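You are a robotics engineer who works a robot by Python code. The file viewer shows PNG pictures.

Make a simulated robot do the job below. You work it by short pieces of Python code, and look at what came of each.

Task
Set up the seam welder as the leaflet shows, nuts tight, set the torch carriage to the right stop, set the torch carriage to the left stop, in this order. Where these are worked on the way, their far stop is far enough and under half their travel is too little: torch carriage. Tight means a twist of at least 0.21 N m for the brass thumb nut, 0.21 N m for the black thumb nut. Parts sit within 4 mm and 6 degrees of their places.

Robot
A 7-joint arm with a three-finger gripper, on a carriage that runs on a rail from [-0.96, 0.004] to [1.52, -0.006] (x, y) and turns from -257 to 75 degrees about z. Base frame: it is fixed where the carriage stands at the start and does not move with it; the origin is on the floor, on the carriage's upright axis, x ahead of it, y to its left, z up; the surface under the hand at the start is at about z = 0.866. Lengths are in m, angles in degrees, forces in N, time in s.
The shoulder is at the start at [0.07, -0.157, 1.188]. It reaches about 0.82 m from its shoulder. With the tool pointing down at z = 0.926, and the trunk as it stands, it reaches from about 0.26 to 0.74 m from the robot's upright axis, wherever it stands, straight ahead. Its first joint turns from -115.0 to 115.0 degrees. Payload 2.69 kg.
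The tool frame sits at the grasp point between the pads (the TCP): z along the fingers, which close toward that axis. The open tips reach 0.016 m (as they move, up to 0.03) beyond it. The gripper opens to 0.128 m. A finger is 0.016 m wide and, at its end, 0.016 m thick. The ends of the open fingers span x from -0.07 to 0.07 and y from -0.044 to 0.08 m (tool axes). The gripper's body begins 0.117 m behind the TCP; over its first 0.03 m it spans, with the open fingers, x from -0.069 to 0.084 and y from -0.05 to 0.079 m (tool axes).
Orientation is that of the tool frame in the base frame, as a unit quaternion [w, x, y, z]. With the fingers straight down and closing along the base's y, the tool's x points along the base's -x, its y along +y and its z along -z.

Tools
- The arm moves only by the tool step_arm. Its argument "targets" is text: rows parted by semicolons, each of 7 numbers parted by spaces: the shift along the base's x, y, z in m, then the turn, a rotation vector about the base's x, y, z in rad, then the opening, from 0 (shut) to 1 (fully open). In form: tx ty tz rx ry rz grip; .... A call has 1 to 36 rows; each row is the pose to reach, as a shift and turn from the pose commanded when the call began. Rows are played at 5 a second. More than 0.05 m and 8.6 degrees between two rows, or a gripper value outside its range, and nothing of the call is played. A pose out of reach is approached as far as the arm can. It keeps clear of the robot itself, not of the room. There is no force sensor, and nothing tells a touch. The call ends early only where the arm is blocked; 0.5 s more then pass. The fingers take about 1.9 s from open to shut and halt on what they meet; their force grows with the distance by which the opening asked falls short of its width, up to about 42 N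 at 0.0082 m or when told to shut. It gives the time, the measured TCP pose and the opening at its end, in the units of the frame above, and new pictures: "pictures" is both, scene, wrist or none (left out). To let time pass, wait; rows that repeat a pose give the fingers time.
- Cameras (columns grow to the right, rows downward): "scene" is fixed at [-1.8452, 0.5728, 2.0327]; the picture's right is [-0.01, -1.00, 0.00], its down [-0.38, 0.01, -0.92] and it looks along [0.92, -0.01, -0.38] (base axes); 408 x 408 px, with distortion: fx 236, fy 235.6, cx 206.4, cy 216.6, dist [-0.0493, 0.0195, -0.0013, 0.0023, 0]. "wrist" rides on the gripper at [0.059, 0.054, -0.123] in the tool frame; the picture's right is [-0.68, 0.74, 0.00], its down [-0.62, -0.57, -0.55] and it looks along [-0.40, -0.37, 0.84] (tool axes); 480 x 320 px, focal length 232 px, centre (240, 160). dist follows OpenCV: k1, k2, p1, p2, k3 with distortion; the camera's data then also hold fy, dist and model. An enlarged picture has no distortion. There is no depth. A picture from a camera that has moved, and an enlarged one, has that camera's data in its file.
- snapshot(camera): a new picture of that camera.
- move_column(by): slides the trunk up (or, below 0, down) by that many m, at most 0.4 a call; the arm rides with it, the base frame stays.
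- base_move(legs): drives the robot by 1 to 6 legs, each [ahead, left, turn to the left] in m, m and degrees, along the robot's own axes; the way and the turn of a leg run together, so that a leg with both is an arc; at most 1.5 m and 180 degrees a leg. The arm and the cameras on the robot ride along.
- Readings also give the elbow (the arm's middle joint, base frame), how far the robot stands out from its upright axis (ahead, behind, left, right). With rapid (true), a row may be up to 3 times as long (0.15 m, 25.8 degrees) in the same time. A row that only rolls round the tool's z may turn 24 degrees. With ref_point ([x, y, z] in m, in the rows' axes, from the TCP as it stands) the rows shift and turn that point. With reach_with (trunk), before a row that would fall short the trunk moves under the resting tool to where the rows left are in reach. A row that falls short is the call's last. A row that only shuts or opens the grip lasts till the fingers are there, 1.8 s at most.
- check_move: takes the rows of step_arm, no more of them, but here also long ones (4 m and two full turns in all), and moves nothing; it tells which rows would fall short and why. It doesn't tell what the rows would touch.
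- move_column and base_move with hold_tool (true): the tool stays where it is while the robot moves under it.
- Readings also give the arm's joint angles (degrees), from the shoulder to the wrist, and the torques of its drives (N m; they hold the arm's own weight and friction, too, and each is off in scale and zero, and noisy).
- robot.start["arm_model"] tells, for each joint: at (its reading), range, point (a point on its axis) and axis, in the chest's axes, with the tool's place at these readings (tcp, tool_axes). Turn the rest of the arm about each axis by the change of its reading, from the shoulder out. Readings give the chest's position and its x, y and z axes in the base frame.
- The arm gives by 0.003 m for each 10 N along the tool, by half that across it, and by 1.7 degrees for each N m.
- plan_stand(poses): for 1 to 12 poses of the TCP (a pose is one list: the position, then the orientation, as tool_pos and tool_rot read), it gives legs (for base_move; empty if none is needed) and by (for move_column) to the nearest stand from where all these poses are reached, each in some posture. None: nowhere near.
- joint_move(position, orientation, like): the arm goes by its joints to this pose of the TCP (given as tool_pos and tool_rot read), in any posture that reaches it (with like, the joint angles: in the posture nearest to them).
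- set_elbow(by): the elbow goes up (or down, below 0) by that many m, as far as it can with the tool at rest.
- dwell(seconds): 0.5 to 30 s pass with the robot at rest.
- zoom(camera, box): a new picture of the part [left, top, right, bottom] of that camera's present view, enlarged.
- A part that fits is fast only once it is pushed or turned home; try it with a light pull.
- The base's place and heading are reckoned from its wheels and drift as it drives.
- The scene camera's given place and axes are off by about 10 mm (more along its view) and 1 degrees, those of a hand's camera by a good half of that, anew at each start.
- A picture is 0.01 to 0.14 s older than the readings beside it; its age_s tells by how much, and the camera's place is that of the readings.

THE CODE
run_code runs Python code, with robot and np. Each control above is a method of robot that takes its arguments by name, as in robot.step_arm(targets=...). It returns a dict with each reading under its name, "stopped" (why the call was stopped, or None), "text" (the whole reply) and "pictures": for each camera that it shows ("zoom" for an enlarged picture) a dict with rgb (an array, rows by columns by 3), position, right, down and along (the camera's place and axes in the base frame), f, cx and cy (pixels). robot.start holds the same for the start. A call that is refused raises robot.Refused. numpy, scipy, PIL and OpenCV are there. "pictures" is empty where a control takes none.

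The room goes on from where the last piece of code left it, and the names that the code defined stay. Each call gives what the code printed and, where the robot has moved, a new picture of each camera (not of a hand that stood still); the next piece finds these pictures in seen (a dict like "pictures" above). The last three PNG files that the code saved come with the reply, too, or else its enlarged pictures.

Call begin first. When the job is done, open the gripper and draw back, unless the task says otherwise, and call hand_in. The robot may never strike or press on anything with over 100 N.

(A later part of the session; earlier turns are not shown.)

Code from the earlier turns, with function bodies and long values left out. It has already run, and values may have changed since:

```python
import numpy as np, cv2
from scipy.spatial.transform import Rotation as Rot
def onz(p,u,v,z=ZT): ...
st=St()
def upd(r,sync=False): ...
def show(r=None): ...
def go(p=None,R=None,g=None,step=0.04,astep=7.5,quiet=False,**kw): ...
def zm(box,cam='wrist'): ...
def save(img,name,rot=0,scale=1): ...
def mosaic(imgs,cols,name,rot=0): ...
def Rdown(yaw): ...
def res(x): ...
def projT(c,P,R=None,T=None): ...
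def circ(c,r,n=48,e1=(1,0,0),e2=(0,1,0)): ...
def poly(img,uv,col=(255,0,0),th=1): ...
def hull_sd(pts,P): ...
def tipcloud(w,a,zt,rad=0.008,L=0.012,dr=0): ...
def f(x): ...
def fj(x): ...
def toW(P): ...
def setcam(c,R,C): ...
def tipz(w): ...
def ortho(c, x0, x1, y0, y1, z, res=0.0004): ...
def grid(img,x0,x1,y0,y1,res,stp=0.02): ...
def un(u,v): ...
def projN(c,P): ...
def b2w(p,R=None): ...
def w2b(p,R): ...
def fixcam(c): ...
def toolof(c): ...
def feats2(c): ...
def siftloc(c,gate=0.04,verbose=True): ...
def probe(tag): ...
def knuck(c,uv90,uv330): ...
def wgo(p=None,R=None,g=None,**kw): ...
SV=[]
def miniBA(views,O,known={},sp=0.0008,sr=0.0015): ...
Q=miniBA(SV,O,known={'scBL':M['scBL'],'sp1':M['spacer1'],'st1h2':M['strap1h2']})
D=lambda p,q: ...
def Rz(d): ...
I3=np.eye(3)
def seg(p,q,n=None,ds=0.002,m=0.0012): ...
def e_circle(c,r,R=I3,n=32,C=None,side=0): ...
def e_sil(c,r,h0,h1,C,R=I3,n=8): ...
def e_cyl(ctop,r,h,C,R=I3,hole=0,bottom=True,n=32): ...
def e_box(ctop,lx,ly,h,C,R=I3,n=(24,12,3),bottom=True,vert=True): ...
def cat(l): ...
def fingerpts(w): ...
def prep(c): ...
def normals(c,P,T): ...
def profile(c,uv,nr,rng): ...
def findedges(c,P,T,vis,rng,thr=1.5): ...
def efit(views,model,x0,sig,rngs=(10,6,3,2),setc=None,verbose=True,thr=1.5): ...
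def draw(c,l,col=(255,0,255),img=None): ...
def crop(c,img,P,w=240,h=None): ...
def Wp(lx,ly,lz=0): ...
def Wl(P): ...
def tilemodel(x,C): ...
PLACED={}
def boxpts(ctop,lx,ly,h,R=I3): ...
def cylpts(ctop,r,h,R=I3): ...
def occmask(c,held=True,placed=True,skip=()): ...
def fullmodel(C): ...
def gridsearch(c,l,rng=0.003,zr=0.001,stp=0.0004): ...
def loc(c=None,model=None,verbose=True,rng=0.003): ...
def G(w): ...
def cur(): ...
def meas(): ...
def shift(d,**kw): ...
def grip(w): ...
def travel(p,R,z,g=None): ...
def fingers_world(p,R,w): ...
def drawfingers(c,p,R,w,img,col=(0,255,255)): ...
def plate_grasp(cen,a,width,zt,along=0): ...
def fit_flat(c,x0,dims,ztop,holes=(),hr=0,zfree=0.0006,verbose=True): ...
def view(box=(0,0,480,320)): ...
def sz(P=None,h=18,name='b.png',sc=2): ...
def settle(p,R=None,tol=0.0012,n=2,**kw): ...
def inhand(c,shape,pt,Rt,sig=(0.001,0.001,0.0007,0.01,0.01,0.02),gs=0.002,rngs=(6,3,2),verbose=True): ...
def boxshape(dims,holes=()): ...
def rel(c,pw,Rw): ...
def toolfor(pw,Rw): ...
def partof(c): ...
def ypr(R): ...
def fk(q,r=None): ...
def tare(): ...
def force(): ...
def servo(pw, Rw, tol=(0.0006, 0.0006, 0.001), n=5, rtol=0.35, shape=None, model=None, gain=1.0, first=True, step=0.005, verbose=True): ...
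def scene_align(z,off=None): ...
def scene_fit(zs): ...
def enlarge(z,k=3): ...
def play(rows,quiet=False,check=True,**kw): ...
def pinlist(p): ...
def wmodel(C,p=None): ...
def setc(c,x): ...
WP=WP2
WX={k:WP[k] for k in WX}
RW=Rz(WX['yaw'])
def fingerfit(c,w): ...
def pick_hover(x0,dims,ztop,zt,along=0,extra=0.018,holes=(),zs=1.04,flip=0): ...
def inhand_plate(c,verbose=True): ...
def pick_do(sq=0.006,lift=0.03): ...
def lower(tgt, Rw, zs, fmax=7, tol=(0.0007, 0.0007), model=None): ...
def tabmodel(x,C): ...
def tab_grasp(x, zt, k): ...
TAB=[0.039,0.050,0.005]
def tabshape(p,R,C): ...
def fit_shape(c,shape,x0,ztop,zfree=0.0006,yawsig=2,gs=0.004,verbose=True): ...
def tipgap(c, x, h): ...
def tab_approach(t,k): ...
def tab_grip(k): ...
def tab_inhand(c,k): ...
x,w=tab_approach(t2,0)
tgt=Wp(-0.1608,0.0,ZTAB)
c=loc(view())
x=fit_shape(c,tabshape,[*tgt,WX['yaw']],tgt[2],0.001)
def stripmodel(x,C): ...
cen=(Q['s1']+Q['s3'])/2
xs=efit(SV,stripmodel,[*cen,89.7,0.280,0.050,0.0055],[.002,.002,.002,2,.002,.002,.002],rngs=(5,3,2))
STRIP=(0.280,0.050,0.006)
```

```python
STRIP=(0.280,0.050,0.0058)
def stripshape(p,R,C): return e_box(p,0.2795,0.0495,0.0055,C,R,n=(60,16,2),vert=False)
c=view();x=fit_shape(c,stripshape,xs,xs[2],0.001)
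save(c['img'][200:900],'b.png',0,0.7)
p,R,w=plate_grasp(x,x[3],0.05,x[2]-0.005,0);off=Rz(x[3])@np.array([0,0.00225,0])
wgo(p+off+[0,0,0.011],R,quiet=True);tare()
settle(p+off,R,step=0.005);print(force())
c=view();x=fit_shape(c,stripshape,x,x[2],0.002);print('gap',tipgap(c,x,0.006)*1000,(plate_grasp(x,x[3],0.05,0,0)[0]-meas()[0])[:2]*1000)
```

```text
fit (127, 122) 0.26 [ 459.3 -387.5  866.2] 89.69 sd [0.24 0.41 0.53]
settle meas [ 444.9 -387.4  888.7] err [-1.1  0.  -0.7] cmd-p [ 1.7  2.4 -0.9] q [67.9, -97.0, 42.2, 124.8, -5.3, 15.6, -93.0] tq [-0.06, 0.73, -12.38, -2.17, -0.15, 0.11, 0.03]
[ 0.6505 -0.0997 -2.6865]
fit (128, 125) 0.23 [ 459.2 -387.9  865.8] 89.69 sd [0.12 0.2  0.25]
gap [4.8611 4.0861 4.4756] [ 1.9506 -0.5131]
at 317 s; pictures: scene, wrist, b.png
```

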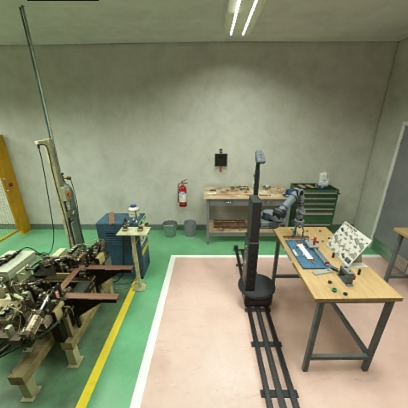

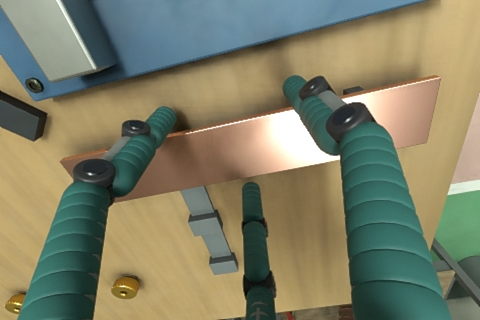

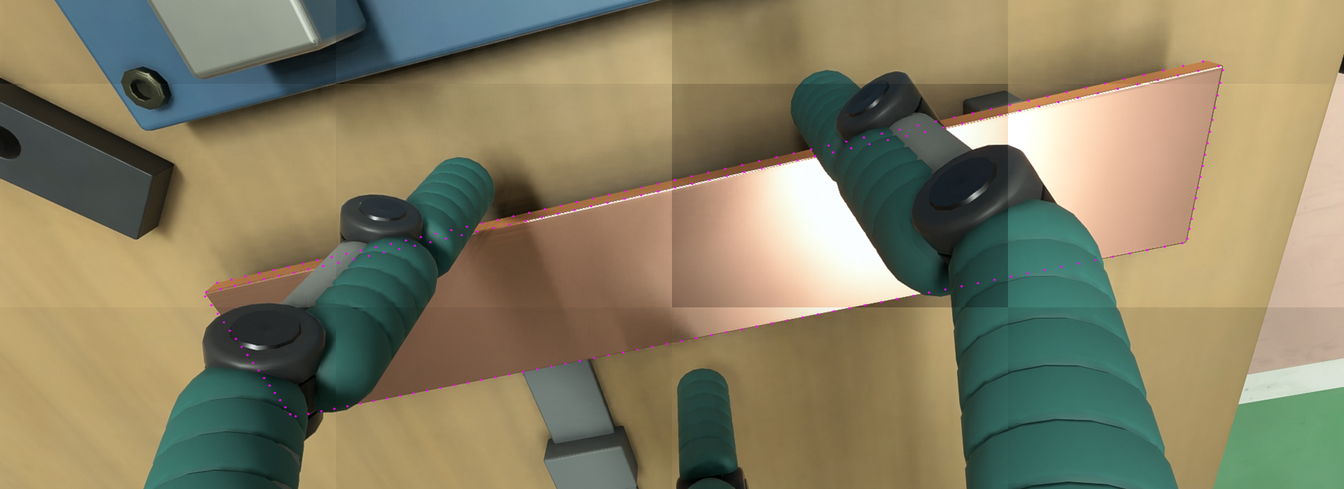

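```python
shift([0.002,0,-0.0013],g=G(w+0.008));c=view();x=fit_shape(c,stripshape,x,x[2],0.002);print('gap',tipgap(c,x,0.006)*1000)
if tipgap(c,x,0.006).mean()>0.0027: shift([0,0,-0.001])
grip(w-0.012)
shift([0,0,0.012],step=0.004)
def strip_inhand(c):
    R0=Rdown(-60).T;p,R=toolof(c);c['occ2']=None;l=R0.T@st.pt
    def pr(x): return R0@x[:3],R0@Rot.from_rotvec(x[3:]).as_matrix()
    def mod(x,C):
        a,b=pr(x);return stripshape(p+R@a,R@b,C)
    x0=np.r_[l[0],-0.011,l[2],Rot.from_matrix(R0.T@st.Rt).as_rotvec()]
    x=efit([c],mod,x0,[0.002,0.0002,0.002,0.01,0.01,0.005],rngs=(10,6,3,2),verbose=False)
    st.pt,st.Rt=pr(x);st.held=boxpts(st.pt,*STRIP,st.Rt)
    print('inhand',efit.info[:2],'%.2f'%efit.info[2],(x*([1000]*3+[57.3]*3)).round(2),'tip above bottom',round((-x[2]+0.006-tipz(st.r['gripper_width']))*1000,1))
    c['img']=draw(c,mod(x,c['position']),img=c.get('img'))
st.Rt=Rdown(-60).T;st.pt=st.Rt@np.array([0,-0.011,-0.0228])
c=view();strip_inhand(c);upd(robot.dwell(seconds=2));c=view();strip_inhand(c);show()
save(c['img'][200:900],'b.png',0,0.7)
```

```text
fit (141, 134) 0.26 [ 459.  -387.3  865.2] 89.69 sd [0.07 0.09 0.1 ]
gap [2.0825 1.3787 1.7324]
grip asked 60.0 reads 70.9
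inhand (140, 138) 0.27 [ -1.36 -10.96 -23.08  -0.36   0.44  -0.09] tip above bottom 0.8
inhand (140, 139) 0.26 [ -1.21 -10.98 -23.1   -0.46   0.52  -0.12] tip above bottom 0.9
t 324.4 pos [0.4478, -0.3859, 0.9007] err [-0.0019 -0.0008  0.0015] [0.3 0.7 0.1] w 0.0709 q [67.3, -96.7, 39.9, 125.5, -6.0, 17.6, -93.1] stop None
at 324 s; pictures: scene, wrist, b.png
```

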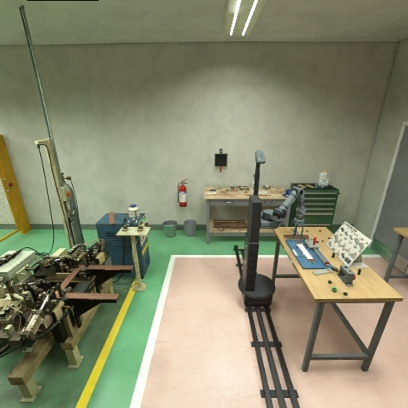

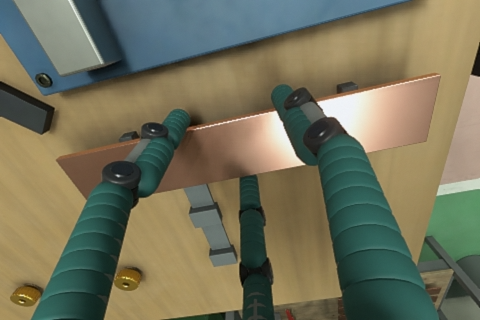

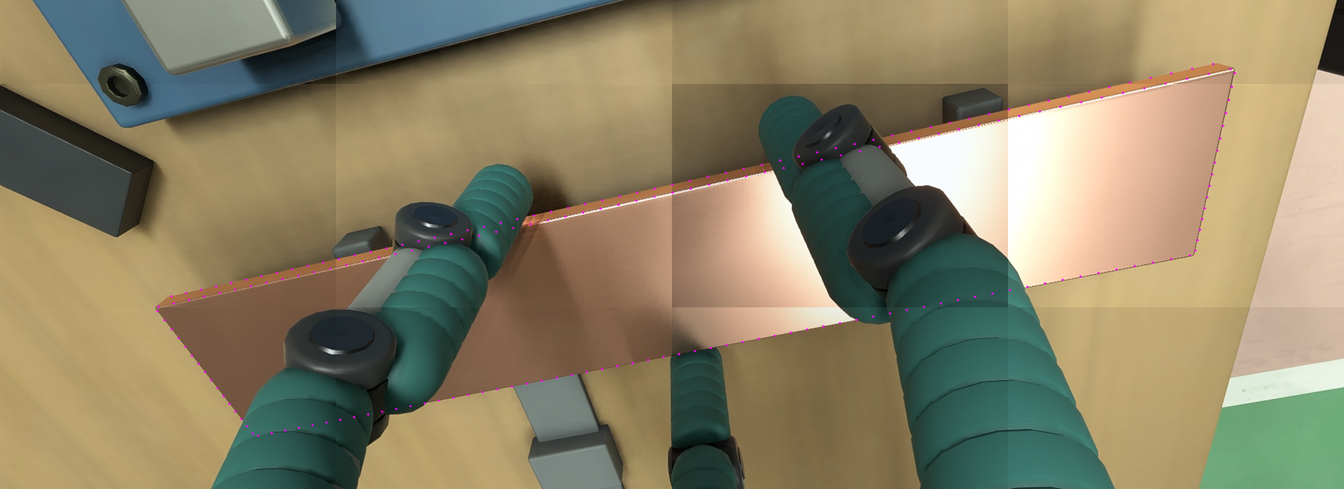

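```python
ZST=0.0190
tgt=Wp(0.0005,0.0005,ZST)
p,R=toolfor(tgt+[0,0,0.035],RW);st.bias=np.zeros(3);st.Rb=I3
p0,R0=cur()
wgo([0.46,-0.39,0.975],R0,step=0.015,quiet=True)
wgo([0.46,-0.38,0.975],R,astep=4,quiet=True)
wgo([0.44,p[1],0.975],R,step=0.02,quiet=True)
wgo([p[0],p[1],0.975],R,step=0.02)
wgo(p,R,step=0.01);tare()
c=loc(view());strip_inhand(c)
c=servo(tgt+[0,0,0.012],RW,tol=(.001,.001,.0015),step=0.01,rtol=0.25);strip_inhand(c);tare()
save(draw(c,fullmodel(c['position']),(255,255,0),c.get('img'))[:900],'a.png',0,0.8)
```

```text
t 335.8 pos [0.1282, -0.3457, 0.9767] err [-0.0025 -0.0019  0.0017] [ 0.5 -0.1 -0. ] w 0.0703 q [93.0, -63.9, 31.8, 115.0, -10.1, 39.9, -69.2] stop None
t 337.1 pos [0.1286, -0.3467, 0.9419] err [-0.0021 -0.0029  0.0004] [ 0.6 -0.2  0. ] w 0.0703 q [93.5, -64.6, 37.1, 115.9, -7.9, 32.6, -67.1] stop None
loc (340, 293) 0.30 p [ 128.8 -345.   942.3] v-m [0.5 1.3 0.1] [-0.06  0.03 -0.12] v-c [-1.9 -1.2  0.8] [ 0.51 -0.18 -0.13] sd [0.09 0.07 0.09]
inhand (130, 112) 0.26 [ -2.11 -10.65 -22.2   -0.52   0.46  -0.11] tip above bottom -0.1
 servo 267 sd [0.1 0.1 0.1] off [-3.05 -0.62  1.37] [ 0.46 -0.26 -0.13] bias [-3.1 -0.8  1.5] F [-1.  1.  0.]
 servo 257 sd [0.1 0.1 0.1] off [0.1  0.42 0.31] [-0.19  0.07  0.22] bias [-3.  -0.3  1.7] F [-1.  1.  0.]
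inhand (127, 123) 0.18 [ -2.12 -10.96 -23.12  -0.5    0.06   0.01] tip above bottom 0.8
at 340 s; pictures: scene, wrist, a.png
```

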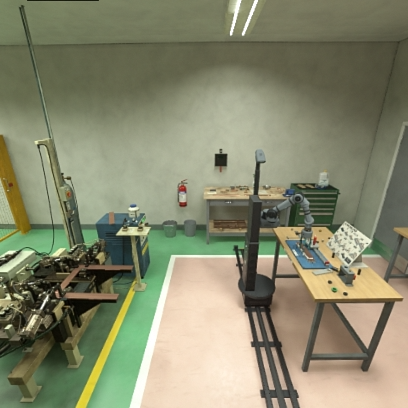

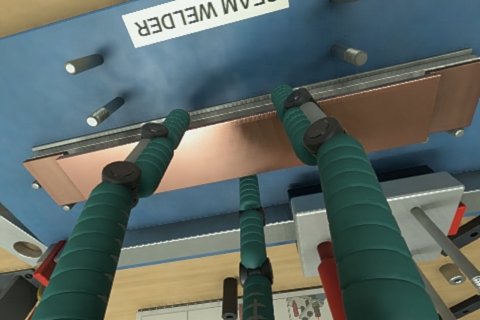

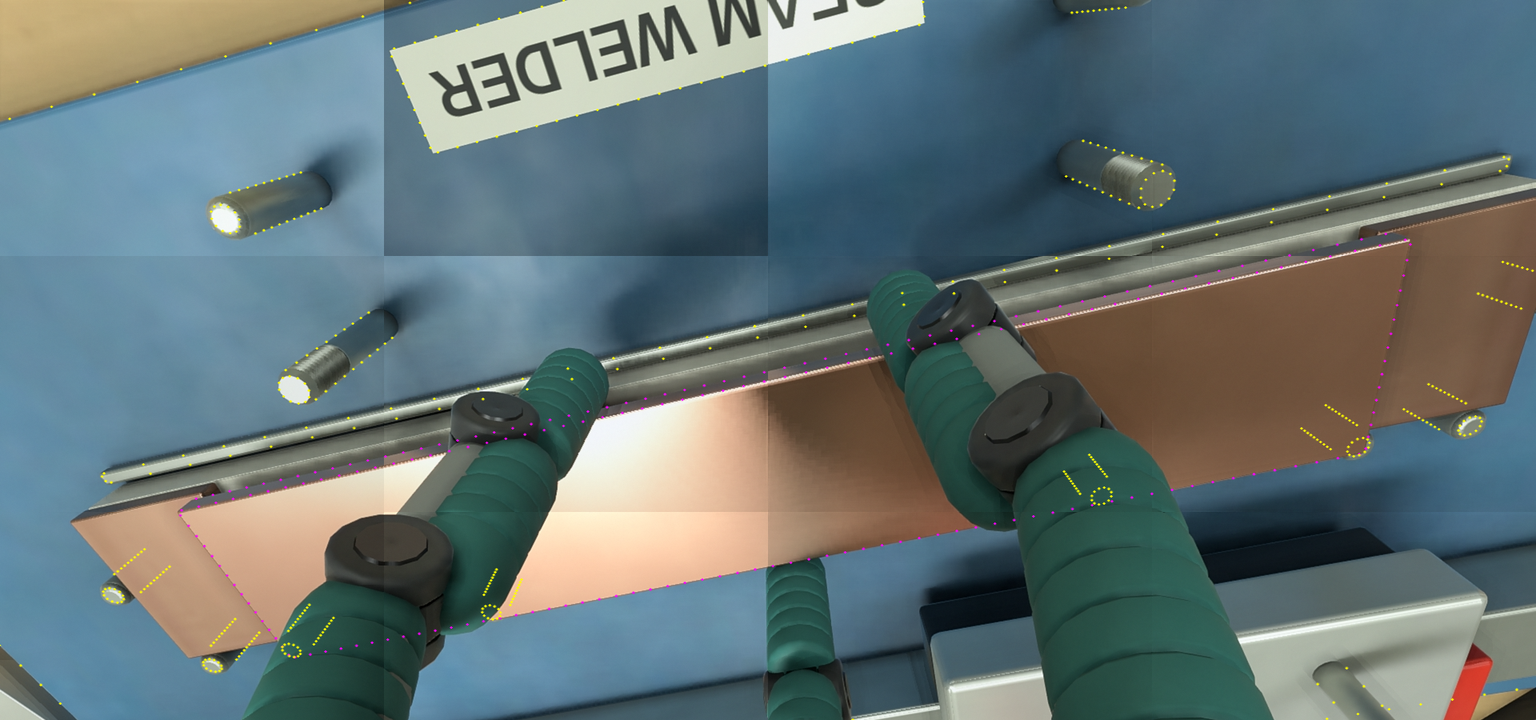

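```python
Ry=lambda d: Rot.from_euler('y',d,degrees=True).as_matrix()
Rtl=RW@Ry(-1.5)   # +x end up
c=servo(Wp(0.004,0.001,ZST+0.006),Rtl,tol=(.001,.0007,.0007),rtol=0.25,n=4);print(force())
def ends(c):
    p,R=partof(c);return (np.array([Wl(p+R@np.array([s*0.14,0,-0.006])) for s in (-1,1)])*1000).round(1).tolist()
print(ends(c))
c=servo(Wp(-0.001,0.0005,ZST+0.006),Rtl,tol=(.0006,.0007,.001),rtol=0.4,n=3,step=0.002);print(ends(c))
z1=zm([10,135,100,215]);z2=zm([395,55,480,155]);mosaic([z1,z2],2,'a.png')
```

```text
servo 257 sd [0.1 0.1 0.1] off [ 0.54 -0.12 -0.45] [ 0.17  0.27 -0.14] bias [-2.4 -0.5  1.3] F [-0. -0. -0.]
 servo 249 sd [0.1 0.1 0.1] off [-0.61 -0.34  0.15] [-0.17 -0.26 -0.13] bias [-3.1 -0.8  1.4] F [-0. -0. -1.]
 servo 254 sd [0.1 0.  0.1] off [-0.38 -0.45 -0.55] [ 0.08 -0.03  0.13] bias [-3.5 -1.2  0.9] F [ 0. -0. -1.]
[ 0.0276 -0.1301 -0.6407]
[[-136.2, 0.2, 14.7], [143.7, 0.9, 22.2]]
 servo 249 sd [0.1 0.1 0.1] off [1.88 0.82 0.06] [ 0.08 -0.01  0.13] bias [-1.6 -0.5  1. ] F [-0. -0. -1.]
 servo 247 sd [0.1 0.1 0.1] off [ 0.64 -0.37  0.59] [ 0.08 -0.02  0.13] bias [-1.  -0.8  1.5] F [-0. -0. -2.]
 servo 255 sd [0.1 0.1 0.1] off [-0.56 -0.58  0.17] [ 0.08 -0.03  0.14] bias [-1.6 -1.   1.1] F [ 0. -0. -1.]
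[[-141.3, -0.4, 15.4], [138.5, 0.3, 22.9]]
at 347 s; pictures: scene, wrist, a.png
```

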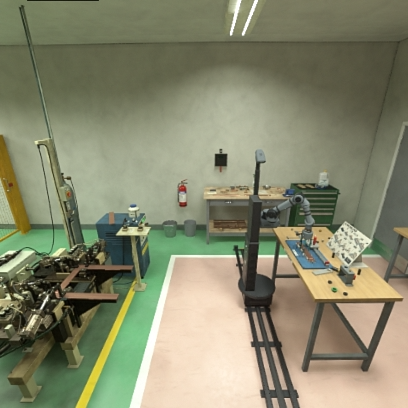

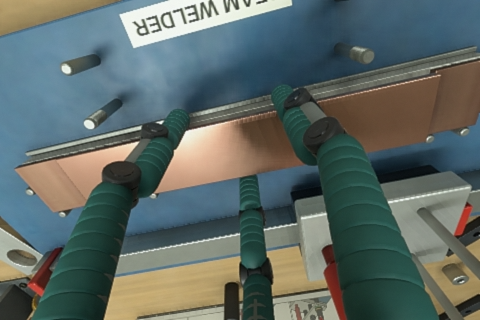

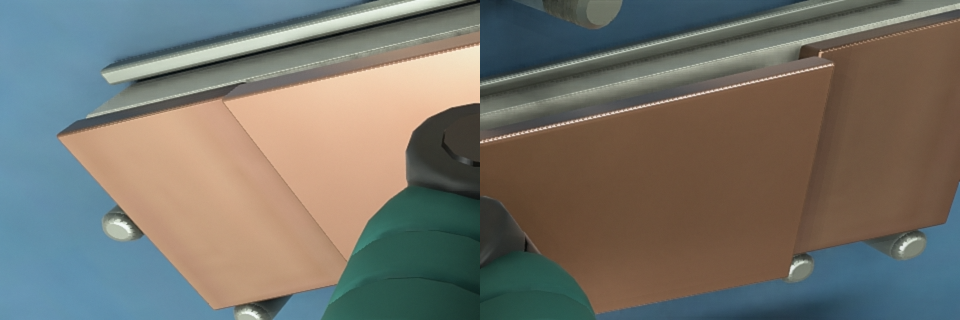

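```python
c=servo(Wp(-0.0006,0.0004,ZST+0.0042),RW@Ry(-0.7),n=1,step=0.002);print(ends(c))
c=servo(Wp(-0.0006,0.0004,ZST+0.002),RW,n=1,step=0.002);print(ends(c))
tgt=Wp(-0.0003,0.0,ZST)
c=lower(tgt,RW,[0.0,-0.0015],fmax=9);print(ends(c))
z1=zm([10,135,100,215]);z2=zm([395,55,480,155]);mosaic([z1,z2],2,'a.png')
```

```text
servo 261 sd [0.1 0.  0.1] off [-0.4   0.41  0.  ] [-0.15 -0.1   0.1 ] bias [-2.  -0.6  1.1] F [-0.  0.  0.]
[[-140.9, 0.5, 15.3], [139.1, 1.0, 19.1]]
 servo 246 sd [0.1 0.1 0.1] off [ 0.58 -0.46  0.14] [-0.08  0.08  0.05] bias [-1.4 -1.   1.2] F [-1.  0.  2.]
[[-140.0, -0.2, 15.3], [140.0, 0.0, 15.0]]
 servo 247 sd [0.1 0.  0.1] off [ 0.4  -0.14  1.84] [0.2  0.09 0.13] bias [-1.3 -1.2  2.9] F [ 0. -0.  6.]
 servo 249 sd [0.1 0.  0.1] off [ 0.41 -0.1   1.79] [0.18 0.09 0.13] bias [-1.3 -1.1  6.2] F [ 0. -1. 13.]
contact
[[-139.9, -0.4, 15.0], [140.1, 0.2, 14.6]]
at 352 s; pictures: scene, wrist, a.png
```

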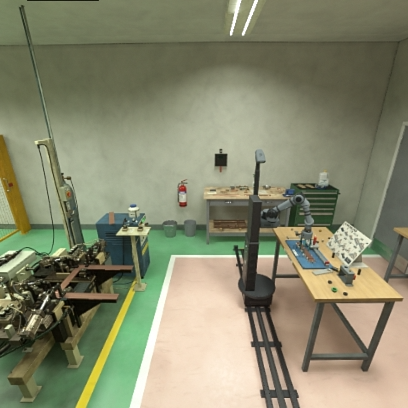

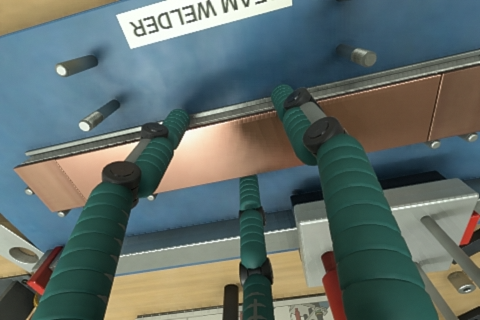

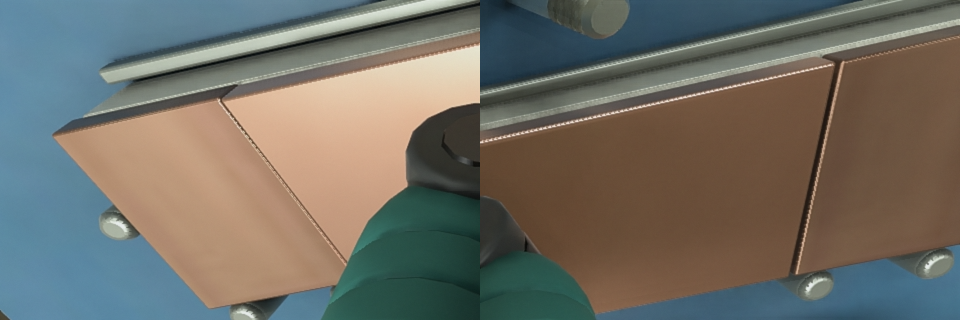

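```python
shift([0,0,0.004]);print(force());grip(0.080);st.held=None
shift([0,0,0.06],step=0.01);go(g=1.0,quiet=True)
PLACED={'bed':boxpts(Wp(0,0,0.020),0.361,0.051,0.020,RW)}
ZT=0.8485
c=loc(view());c['occ2']=None
x=fit_shape(c,stripshape,[*tgt,WX['yaw']],tgt[2]+0.0005,0.001);print(Wl(x[:3])*1000)
save(c['img'][:800],'a.png',0,0.7)
def cylmodel(x,C): return e_cyl(x[:3],x[3],x[4],C,hole=x[5])
for k,r_,h,hr in (('sp1',0.011,0.02,0.0048),('sp2',0.011,0.02,0.0048),('brass1',0.016,0.016,0.0042),('brass2',0.016,0.016,0.0042)):
    x=efit(SV,cylmodel,[*Q[k],r_,h,hr],[.002,.002,.002,.002,.003,.001],rngs=(6,4,2));print(k,x*1000)
```

```text
[ 0.3167 -0.1675  2.2635]
grip asked 80.0 reads 79.5
loc (300, 275) 0.23 p [ 132.3 -345.   967.3] v-m [0.9 0.1 1. ] [-0.    0.07  0.02] v-c [-0.5 -1.6  1.1] [ 0.38 -0.29 -0.19] sd [0.15 0.12 0.17]
fit (113, 106) 0.21 [ 127.3 -355.5  883.7] -0.61 sd [0.51 0.2  0.49]
[-1.8775 -0.3437 19.3493]
edges 217 inl 182 med 0.32
sp1 [ 375.0655 -642.6747  868.4415   10.9      19.1275    4.5335]
edges 141 inl 132 med 0.23
sp2 [ 665.6787 -413.3606  868.5309   10.6828   19.1975    4.6256]
edges 214 inl 185 med 0.35
brass1 [ 618.6203 -572.257   865.1786   15.1026   14.0042    4.3677]
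edges 217 inl 197 med 0.35
brass2 [ 620.2801 -724.5624  865.6838   15.1242   13.6857    4.2189]
at 356 s; pictures: scene, wrist, a.png
```

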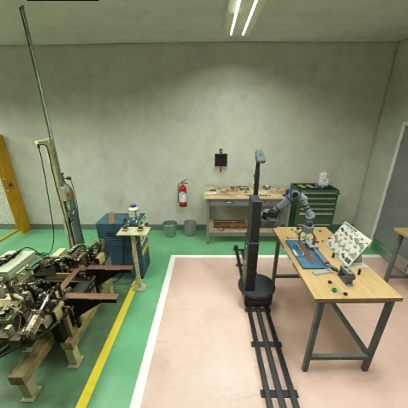

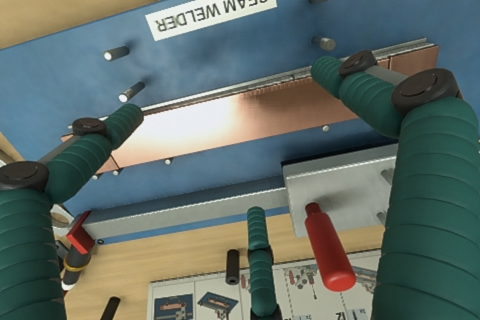

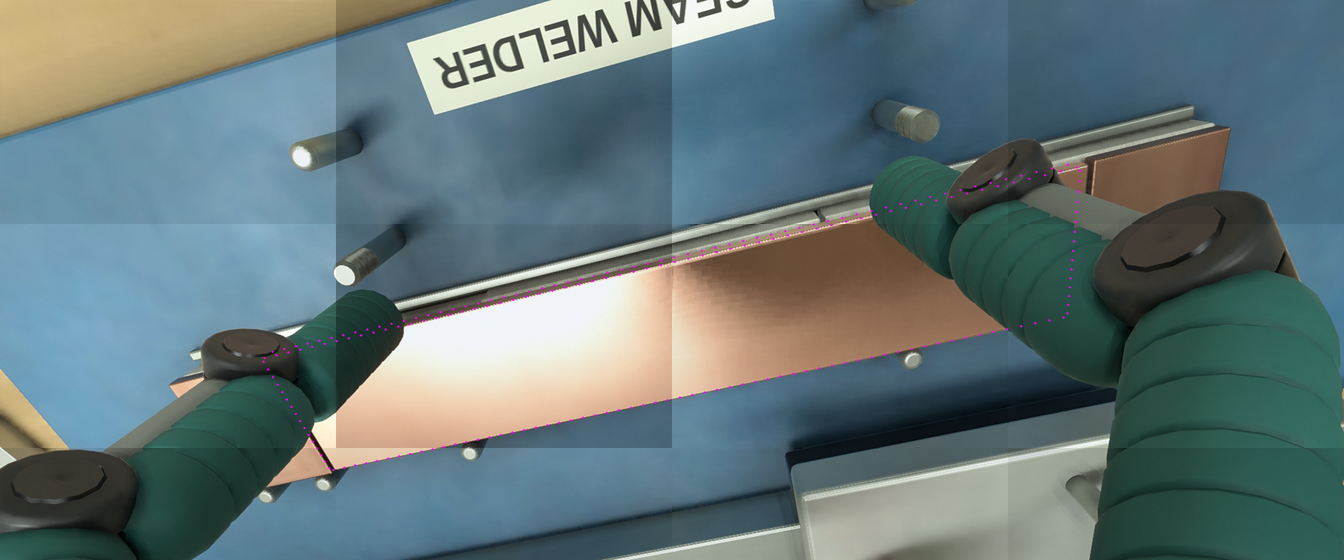

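```python
def cylshape(r,h,hr,rt=None,bottom=True):
    def f(p,R,C):
        o=e_circle(p,rt or r,R,40)+e_sil(p,r,-h+0.001,-0.001,C,R,10)
        if hr: o+=e_circle(p,hr,R,24)
        return o
    return f
SP=cylshape(0.011,0.020,0.0046,0.0108)
def round_hover(x0,shape,ztop,dia,depth,yaw,extra=0.018,zs=1.05,R=None):
    R=Rdown(yaw) if R is None else R
    x=np.r_[x0[0],x0[1],ztop,0];wo=dia+extra
    pose=lambda x: np.r_[x[:2],x[2]-depth]-R[:,2]*tipz(dia)
    travel(pose(x)+[0,0,depth+0.045],R,zs,G(max(wo,0.06)))
    c=view((120,0,360,320));x=fit_shape(c,shape,x,ztop,yawsig=0.01)
    settle(pose(x)+[0,0,depth+0.007],R,step=0.015);go(g=G(wo),quiet=True)
    c=view((120,0,360,240));x=fit_shape(c,shape,x,ztop,yawsig=0.01)
    img=c['img'];drawfingers(c,pose(x),R,wo,img);drawfingers(c,pose(x),R,dia,img,(0,255,0));save(img[250:850,150:810],'a.png')
    st.pk=dict(x=x,shape=shape,ztop=ztop,pose=pose,dia=dia,R=R,depth=depth)
def round_inhand(c,verbose=True,sxy=0.0003,st_=0.01):
    st.pt,st.Rt=inhand(c,st.pk['shape'],np.r_[0,0,st.pt[2]],st.Rt,sig=(sxy,sxy,0.002,st_,st_,1e-4),gs=0,rngs=(10,6,3,2),verbose=verbose)
def round_pick(h,sq=0.007,lift=0.03):
    k=st.pk;x=k['x'];tare()
    settle(k['pose'](x),k['R'],step=0.006);print('F',force().round(0))
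    c=view((120,0,360,240));x1=fit_shape(c,k['shape'],x,k['ztop'],0.0015,yawsig=0.01)
    if efit.info[1]<20 or np.linalg.norm(x1[:2]-x[:2])>0.003: save(c['img'],'a.png');raise RuntimeError('moved')
    d=k['pose'](x1)-meas()[0];print('d',d*1000)
    if np.abs(d[:2]).max()>0.001: shift([d[0],d[1],0])
    st.pt,st.Rt=rel(c,x1[:3],I3);st.Rt=k['R'].T
    grip(k['dia']+0.005);grip(k['dia']-sq)
    shift([0,0,lift],step=0.008)
    c=view((120,0,360,240));round_inhand(c);st.held=cylpts(st.pt,k['dia']/2,h,st.Rt);print('w',st.r['gripper_width'])
    save(c['img'][300:750,250:700],'a.png',0,1.5)
round_hover([0.3751,-0.6427],SP,ZT+0.020,0.022,0.013,-60)
```

```text
t 360.5 pos [0.3747, -0.6427, 0.9454] err [-0.0004  0.      0.0031] [ 0.6 -0.3 -0.3] w 0.0603 q [45.5, -50.3, 58.3, 66.5, -17.4, 65.3, -42.8] stop None
fit (56, 43) 0.50 [ 375.1 -643.3  868.4] 0.0 sd [0.17 0.3  0.59]
settle meas [ 374.8 -643.1  903.6] err [-0.3  0.2 -0.6] cmd-p [0. 0. 0.] q [45.7, -50.4, 63.4, 66.2, -15.5, 59.5, -41.1] tq [0.67, -0.09, -17.23, -4.68, 0.12, -0.12, 0.09]
fit (66, 57) 0.39 [ 376.5 -643.3  868.3] 0.0 sd [0.11 0.3  0.57]
at 363 s; pictures: scene, wrist, a.png
```

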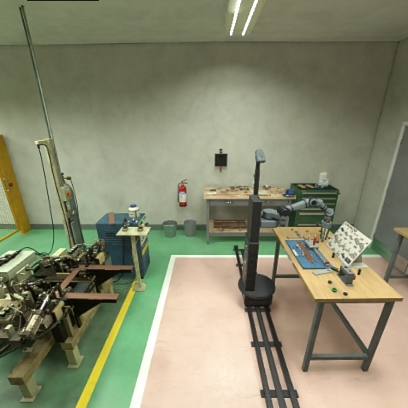

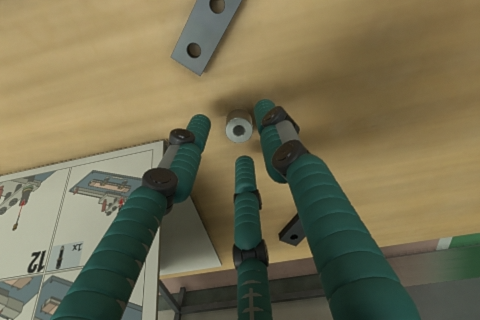

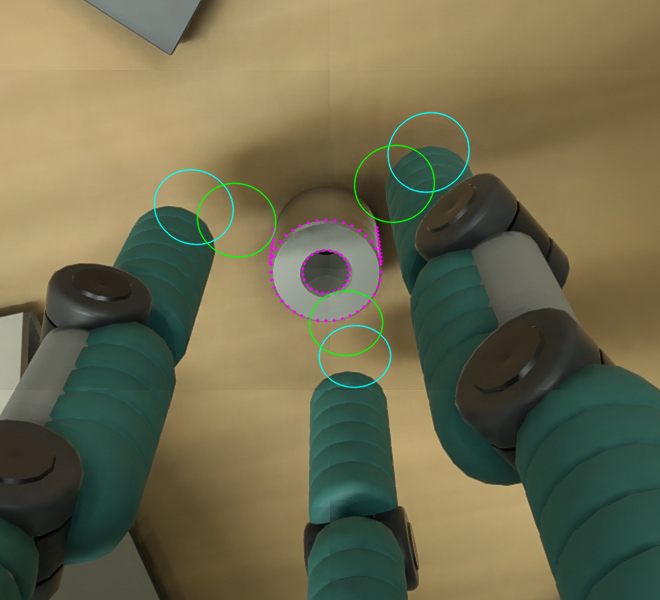

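```python
round_pick(0.020)
def vert(yaw): return Rdown(yaw)@st.Rt   # part rotation that goes with this tool yaw
def upright(yaw):
    # part rotation with its axis vertical, nearest to the one that goes with this tool yaw
    Rp=Rdown(yaw)@st.Rt;a=np.cross(Rp[:,2],[0,0,1]);n=np.linalg.norm(a)
    return Rot.from_rotvec(a/(n+1e-12)*np.arcsin(n)).as_matrix()@Rp
tgt=Wp(-0.085,WP['py'],0.020);Rp=upright(0)
p,R=toolfor(tgt+[0,0,0.06],Rp);st.bias=np.zeros(3);st.Rb=I3
travel(np.array([0.40,-0.40,1.05]),cur()[1],1.05)
travel(p,R,1.05);tare()
c=servo(tgt+[0,0,0.0365],Rp,tol=(.0005,.0005,.001),step=0.01,n=7);round_inhand(c);tare()
save(draw(c,fullmodel(c['position']),(255,255,0),c.get('img'))[:900,300:1700],'a.png',0,0.8)
```

```text
settle meas [ 376.2 -644.   884.6] err [-0.3 -0.7  0.6] cmd-p [ 1.1  0.9 -0.7] q [46.7, -51.9, 67.0, 63.7, -15.1, 58.0, -40.3] tq [0.32, -0.03, -16.86, -4.52, -0.07, -0.12, 0.13]
F [0. 0. 0.]
fit (71, 59) 0.22 [ 375.7 -643.6  868.7] 0.0 sd [0.13 0.43 0.86]
d [-0.3801  0.3201 -0.2183]
grip asked 27.0 reads 26.8
grip asked 15.0 reads 21.6
inhand (28, 20) 0.55 pt [-0.02  0.04 15.87] d [-0.02  0.04 -0.13] drot [0.02 0.   0.  ] tilt [-0.    0.02]
w 0.0216
t 373.3 pos [0.3979, -0.4026, 1.0499] err [-0.0021 -0.0026 -0.0001] [ 0.6 -0.3 -0.3] w 0.0216 q [68.7, -87.4, 16.0, 119.9, -13.0, 51.7, -24.9] stop None
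t 377.0 pos [0.0426, -0.276, 0.9641] err [-0.0019 -0.0032  0.0039] [ 0.1  0.3 -0.1] w 0.0219 q [95.6, -48.6, 33.5, 116.8, -9.7, 34.4, -144.7] stop None
 servo 170 sd [0.2 0.1 0.2] off [-1.42 -0.53  1.93] [ 0.18  0.39 -0.08] bias [-1.3 -0.6  1.9] F [-0. -0. -1.]
 servo 163 sd [0.2 0.1 0.2] off [-0.4   0.47 -0.2 ] [ 0.17 -0.08 -0.09] bias [-1.7 -0.2  1.7] F [-0. -0. -1.]
inhand (32, 31) 0.32 pt [ 0.08  0.01 16.32] d [0.08 0.01 0.45] drot [ 0.07 -0.05 -0.  ] tilt [0.05 0.09]
at 380 s; pictures: scene, wrist, a.png
```

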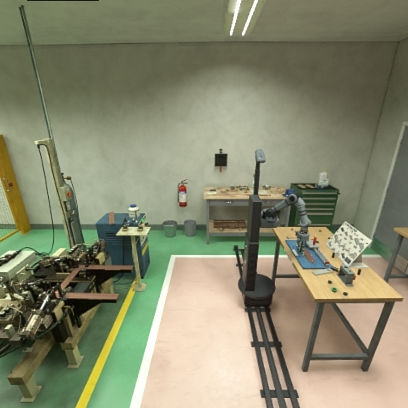

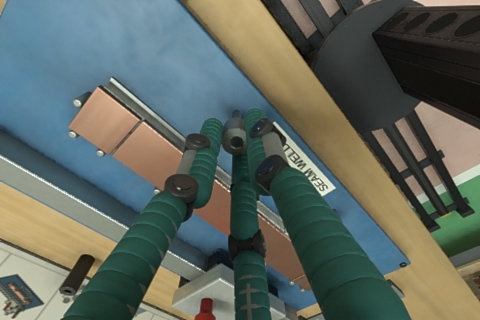

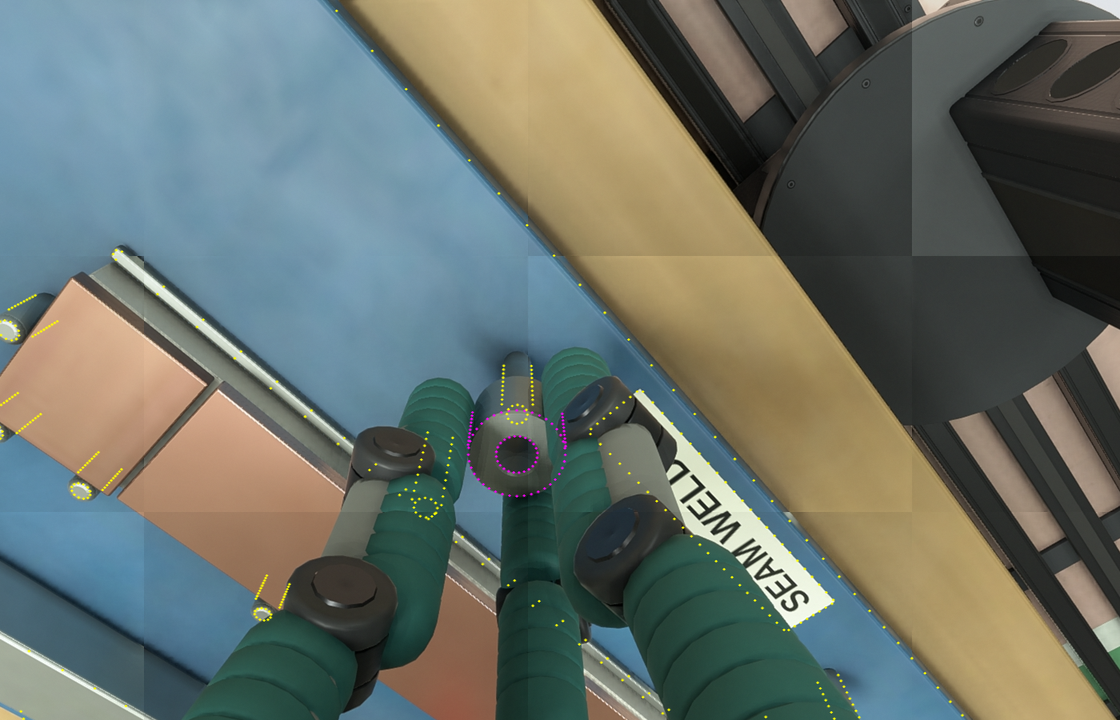

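```python
c=lower(tgt,Rp,[0.032,0.029,0.025,0.018,0.010,0.004,0.0],fmax=8,tol=(0.0008,0.0008))
save(c['rgb'][300:750,700:1250],'a.png')
```

```text
servo 160 sd [0.2 0.1 0.3] off [-0.58  0.32 31.6 ] [ 0.11 -0.14 -0.09] bias [-1.8 -0.3  1.3] F [-0. -0. -0.]
 servo 154 sd [0.2 0.1 0.2] off [-0.34  0.5  28.51] [ 0.04 -0.14 -0.08] bias [-1.6 -0.1  0.9] F [ 1. -3. -0.]
 servo 143 sd [0.2 0.1 0.3] off [-0.7   0.22 25.01] [ 0.09 -0.16 -0.09] bias [-1.9 -0.4  0.9] F [ 1. -1.  1.]
 servo 114 sd [0.2 0.1 0.3] off [-0.44  0.26 18.  ] [ 0.14 -0.17 -0.06] bias [-1.7 -0.4  0.9] F [-0.  0. -1.]
 servo 127 sd [0.2 0.1 0.3] off [-0.39  0.35  9.67] [ 0.02 -0.17 -0.1 ] bias [-1.6 -0.2  0.5] F [-0. -0. -0.]
 servo 120 sd [0.2 0.1 0.3] off [-0.97 -0.05  3.53] [ 0.06 -0.1  -0.08] bias [-2.2 -0.6  0.1] F [-0. -0. -1.]
 servo 120 sd [0.2 0.1 0.3] off [0.11 0.1  1.05] [ 0.03 -0.18 -0.1 ] bias [-2.1 -0.5  1.1] F [-0. -0. -0.]
at 388 s; pictures: scene, wrist, a.png
```

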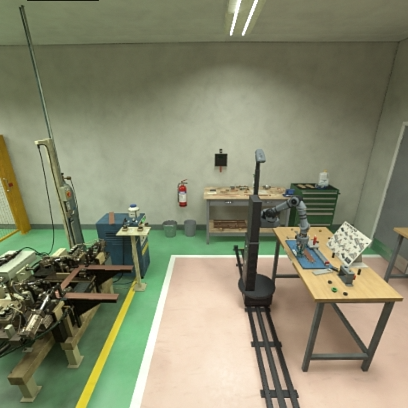

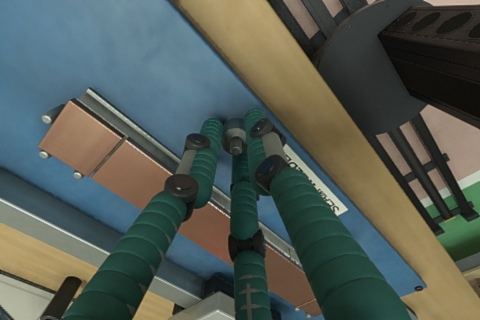

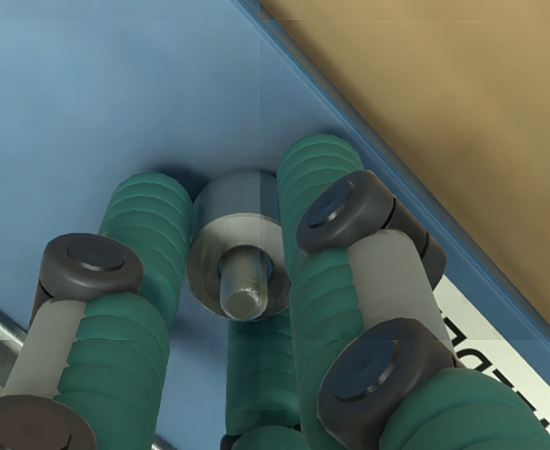

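```python
shift([0,0,-0.001]);grip(0.031);st.held=None
shift([0,0,0.055],step=0.01)
PLACED['spR']=cylpts(tgt,0.011,0.020)
round_hover([0.6657,-0.4134],SP,ZT+0.020,0.022,0.013,-60)
round_pick(0.020)
tgt=Wp(0.085,WP['py'],0.020);Rp=upright(-120)
p,R=toolfor(tgt+[0,0,0.06],Rp);st.bias=np.zeros(3);st.Rb=I3
travel(p,R,1.03);tare()
c=servo(tgt+[0,0,0.0365],Rp,tol=(.0005,.0005,.001),step=0.01,n=7);round_inhand(c);tare()
save(draw(c,fullmodel(c['position']),(255,255,0),c.get('img'))[:900,300:1700],'a.png',0,0.7)
```

```text
grip asked 31.0 reads 30.7
t 396.4 pos [0.6634, -0.4137, 0.9392] err [-0.0023 -0.0003 -0.0031] [ 0.5 -0.1 -0. ] w 0.0599 q [32.5, -86.3, 41.9, 105.2, -9.2, 38.3, 13.5] stop None
fit (51, 36) 0.43 [ 667.3 -413.6  868.4] -0.0 sd [0.15 0.3  0.59]
settle meas [ 667.6 -413.3  905.1] err [0.3 0.3 0.9] cmd-p [0. 0. 0.] q [33.3, -87.5, 47.3, 103.7, -7.8, 33.7, 14.9] tq [0.38, -0.27, -13.58, -3.2, 0.05, -0.14, 0.05]
fit (65, 57) 0.27 [ 667.8 -414.2  868.5] -0.0 sd [0.11 0.27 0.54]
settle meas [ 666.7 -413.9  884.2] err [-1.1  0.3 -0.1] cmd-p [0. 0. 0.] q [33.5, -87.3, 50.7, 103.0, -6.9, 30.5, 15.3] tq [0.08, 0.38, -14.05, -3.42, -0.02, -0.11, 0.09]
F [-0.  0. -1.]
fit (72, 59) 0.31 [ 668.  -412.7  868.7] -0.0 sd [0.13 0.42 0.85]
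d [1.5963 0.9168 0.085 ]
grip asked 27.0 reads 26.8
grip asked 15.0 reads 21.2
inhand (30, 26) 0.39 pt [ 0.07  0.   16.49] d [0.07 0.   0.78] drot [ 0.03 -0.03 -0.  ] tilt [0.03 0.03]
w 0.0212
t 409.8 pos [0.2132, -0.2764, 0.9601] err [-0.0013 -0.0028 -0.0007] [ 0.  -0.5  0.1] w 0.0212 q [96.6, -77.9, 22.7, 140.3, -3.4, 19.9, 4.7] stop None
 servo 181 sd [0.2 0.1 0.3] off [-0.91 -1.27  1.71] [ 0.08 -0.48  0.07] bias [-1.1 -1.3  1.7] F [-1.  0. -0.]
 servo 175 sd [0.1 0.1 0.2] off [ 0.21  0.82 -0.53] [ 0.14 -0.03  0.07] bias [-0.9 -0.5  1.2] F [-0. -0. -0.]
 servo 182 sd [0.1 0.1 0.3] off [-0.8  -0.25 -0.77] [ 0.13 -0.01  0.08] bias [-1.9 -0.8  0.9] F [-0. -1. -0.]
 servo 174 sd [0.1 0.1 0.3] off [ 0.24 -0.18  0.16] [ 0.13 -0.03  0.07] bias [-1.6 -0.7  1.1] F [ 0. -0. -0.]
inhand (26, 25) 0.25 pt [ 0.04 -0.03 16.41] d [ 0.04 -0.03 -0.08] drot [ 0.03 -0.04 -0.  ] tilt [0.08 0.06]
at 415 s; pictures: scene, wrist, a.png
```

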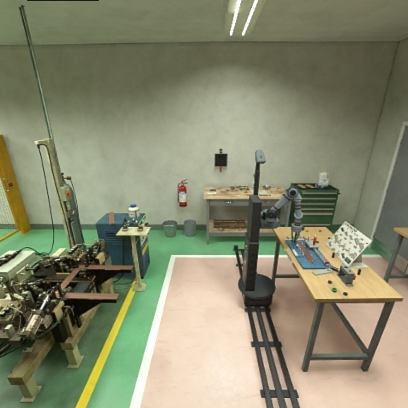

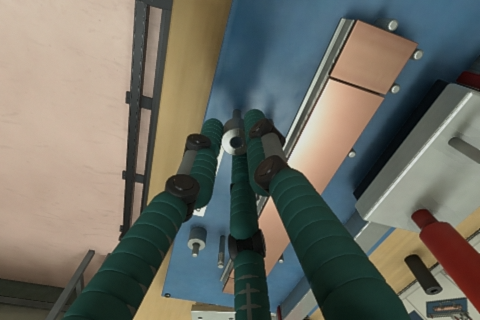

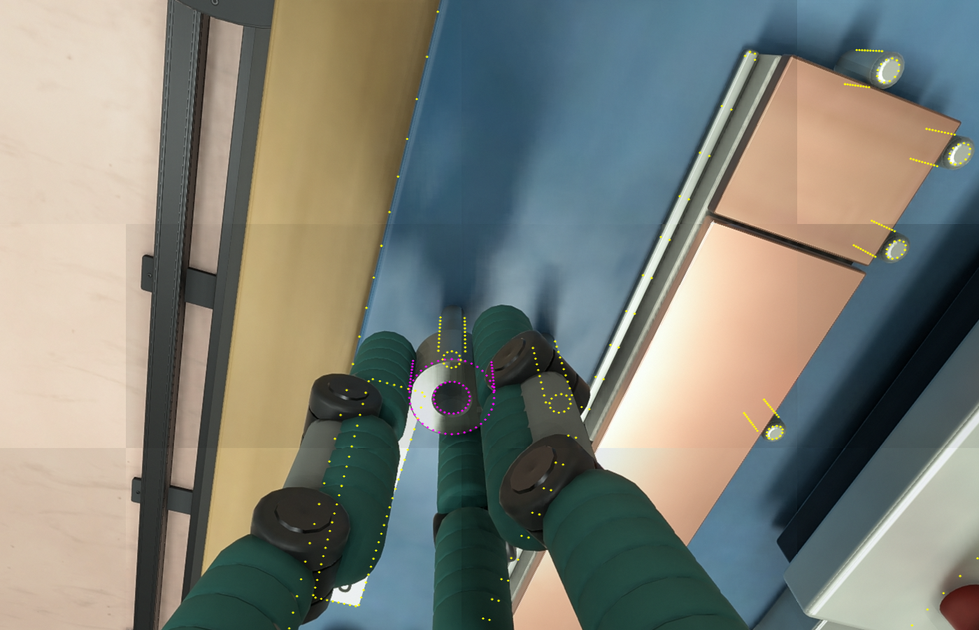

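```python
c=lower(tgt,Rp,[0.032,0.029,0.025,0.018,0.010,0.004,0.0],fmax=8,tol=(0.0008,0.0008))
save(c['rgb'][300:750,700:1250],'a.png')
if partof(c)[0][2]-tgt[2]<0.002:
    grip(0.031);st.held=None
    shift([0,0,0.055],step=0.01)
    PLACED['spL']=cylpts(tgt,0.011,0.020)
def strapmodel(x,C):
    R=Rz(x[3]);return e_box(x[:3],x[4],x[5],x[6],C,R,n=(24,8,2),vert=False)+e_circle(x[:3]+R@[x[7],0,0],x[9],n=20)+e_circle(x[:3]+R@[x[8],0,0],x[9],n=20)
cen=np.mean([Q['st1c%d'%i] for i in (1,2,3,4)],0)
s1=efit(SV,strapmodel,[*cen,-136.3,0.080,0.024,0.010,0.028,-0.004,0.0048],[.002,.002,.002,2,.002,.002,.002,.002,.002,.001],rngs=(6,4,2));print(s1*1000)
h1=onz(SV[2],746,947,0.8585);h2=onz(SV[2],779,907,0.8585);d=(h1-h2);a2=np.degrees(np.arctan2(d[1],d[0]));s2=np.r_[h2-Rz(a2)@[s1[8],0,0],a2];print(s2,np.linalg.norm(d))
```

```text
servo 172 sd [0.1 0.1 0.3] off [ 0.62  1.13 32.19] [0.12 0.01 0.06] bias [-1.2  0.6  1.3] F [-0.  0.  1.]
 servo 171 sd [0.2 0.1 0.3] off [ 0.53 -0.57 28.74] [0.14 0.08 0.06] bias [-1.3  0.1  1. ] F [0. 0. 1.]
 servo 164 sd [0.2 0.1 0.2] off [ 0.3  -0.66 25.32] [0.12 0.06 0.07] bias [-1.5 -0.   1.3] F [-0.  0.  0.]
 servo 170 sd [0.2 0.1 0.3] off [ 0.29 -0.67 17.91] [0.12 0.08 0.06] bias [-1.5 -0.   1.2] F [-0. -1. -1.]
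 servo 161 sd [0.1 0.1 0.2] off [ 0.58 -0.54  9.09] [ 0.19  0.09 -0.03] bias [-1.2  0.1  0.3] F [-2.  2. -2.]
 servo 159 sd [0.1 0.1 0.2] off [ 0.27 -0.68  4.1 ] [0.2  0.1  0.04] bias [-1.5 -0.1  0.4] F [-1.  2. -2.]
 servo 146 sd [0.1 0.1 0.2] off [-0.1  -0.68  0.16] [0.18 0.12 0.06] bias [-1.9 -0.1  0.6] F [ 1. -0. -3.]
grip asked 31.0 reads 31.2
edges 293 inl 288 med 0.15
[    377.6673    -561.7123     858.7863 -136684.3214      80.5012      23.7353       9.3511      27.4704      -4.4357       4.624 ]
[   0.4218   -0.7706    0.8585 -131.2923] 0.031473044422010286
at 426 s; pictures: scene, wrist, a.png
```

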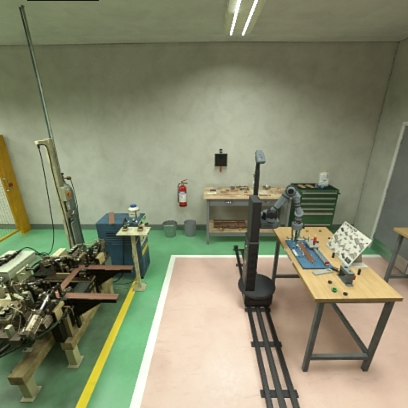

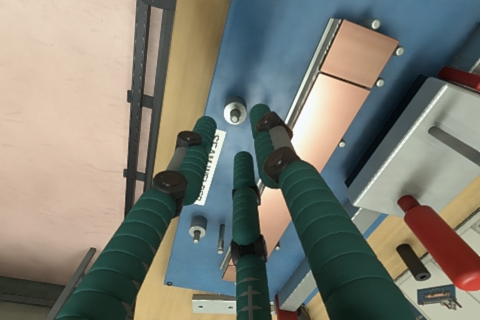

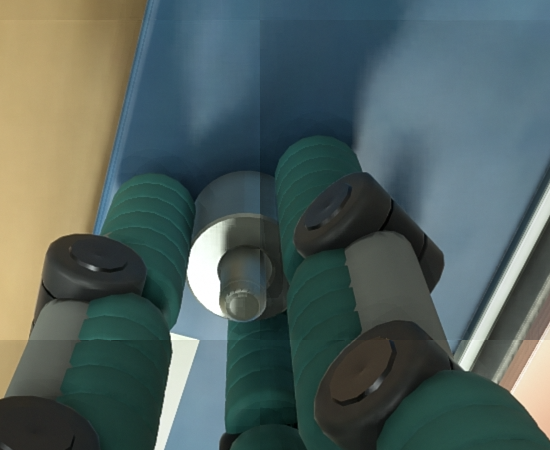

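```python
STRAP=(0.0808,0.024,0.010)
def strapshape(p,R,C): return e_box(p,0.0805,0.0237,0.0094,C,R,n=(24,8,2),vert=False)+e_circle(p+R@[0.0275,0,0],0.00465,R,n=24)+e_circle(p+R@[-0.0045,0,0],0.00465,R,n=24)
def bar_hover(x0,shape,dims,ztop,depth,k,along=0,extra=0.016,zs=1.05,Rt=I3,go_=True):
    # Rt: extra lean of the tool (world), used only at the edge of reach
    x=np.array([x0[0],x0[1],ztop,x0[3]]);r=(dims[1]+0.016)/1.5;w0=2*(r-0.008);wo=w0+extra
    def pose(x):
        R=Rt@Rdown(x[3]-60+120*k);tip=np.r_[x[:2],x[2]-depth]+Rz(x[3])@np.array([along,r/4,0])
        return tip-R[:,2]*tipz(w0),R,Rz(x[3])@np.array([0,extra/8,0])
    p,R,off=pose(x)
    if go_: travel(p+off+[0,0,depth+0.045],R,zs,G(max(wo,0.07)))
    c=view((120,0,360,320));x=fit_shape(c,shape,x,ztop);p,R,off=pose(x)
    settle(p+off+[0,0,depth+0.007],R,step=0.015);go(g=G(wo),quiet=True)
    c=view((120,0,360,240));x=fit_shape(c,shape,x,ztop);p,R,off=pose(x)
    img=c['img'];drawfingers(c,p+off,R,wo,img);drawfingers(c,p,R,w0,img,(0,255,0));save(img[150:850],'a.png',0,0.8)
    st.pk=dict(x=x,dims=dims,ztop=ztop,pose=pose,w=w0,shape=shape,k=k,r=r,Rt=Rt)
def bar_inhand(c,verbose=True,sy=0.0002):
    k=st.pk;p,R=toolof(c);c['occ2']=None;R0=st.Rt.copy();l=R0.T@st.pt
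    def pr(x): return R0@x[:3],R0@Rot.from_rotvec(x[3:]).as_matrix()
    def mod(x,C):
        a,b=pr(x);return k['shape'](p+R@a,R@b,C)
    x0=np.r_[l[0],-k['r']/4 if sy<0.0005 else l[1],l[2],0,0,0]
    x=efit([c],mod,x0,[0.002,sy,0.002,0.01,0.01,0.01],rngs=(10,6,3,2),verbose=False)
    st.pt,st.Rt=pr(x);st.held=boxpts(st.pt,*k['dims'],st.Rt)
    if verbose: print('inhand',efit.info[:2],'%.2f'%efit.info[2],(x*([1000]*3+[57.3]*3)).round(2),'exp y %.2f'%(-k['r']/4*1000),'rot',(Rot.from_matrix(Rdown(-60+120*k['k'])@st.Rt).as_rotvec()*57.3).round(2),'sd',(efit.sd*([1000]*3+[57.3]*3)).round(2))
    c['img']=draw(c,mod(x,c['position']),img=c.get('img'))
def bar_pick(sq=0.008,lift=0.03):
    k=st.pk;x=k['x'];p,R,off=k['pose'](x);tare()
    settle(p+off,R,step=0.005);print('F',force().round(0))
    c=view((120,0,360,240));x1=fit_shape(c,k['shape'],x,k['ztop'],0.0015)
    if efit.info[1]<30 or np.linalg.norm(x1[:2]-x[:2])>0.003: save(c['img'],'a.png');raise RuntimeError('moved')
    p,R,off=k['pose'](x1);d=p-meas()[0];print('d',d*1000);shift([d[0],d[1],0],g=G(k['w']+0.006))
    grip(k['w']-sq)
    st.Rt=R.T@Rz(x1[3]);st.pt=R.T@(x1[:3]-p+[0,0,d[2]])
    shift([0,0,lift],step=0.008)
    c=view((120,0,360,240));bar_inhand(c);save(c['img'][250:850,100:860],'a.png');print('w',st.r['gripper_width'])
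bar_hover(s1,strapshape,STRAP,ZT+0.010,0.007,2)
```

```text
t 432.5 pos [0.3823, -0.5654, 0.9346] err [-0.0013  0.0026  0.0017] [0.3 0.6 0.1] w 0.0702 q [56.6, -66.0, 49.3, 87.6, -13.9, 50.7, -136.7] stop None
fit (118, 110) 0.36 [ 378.6 -561.6  858.4] -136.73 sd [0.17 0.1  0.46]
settle meas [ 383.6 -567.8  895.7] err [-0.9  0.1  0.9] cmd-p [0. 0. 0.] q [56.6, -66.2, 54.8, 87.1, -12.3, 44.8, -134.8] tq [0.68, 0.09, -15.33, -3.86, -0.02, -0.11, 0.08]
fit (99, 87) 0.42 [ 379.2 -562.6  858.7] -136.74 sd [0.17 0.12 0.47]
at 435 s; pictures: scene, wrist, a.png
```

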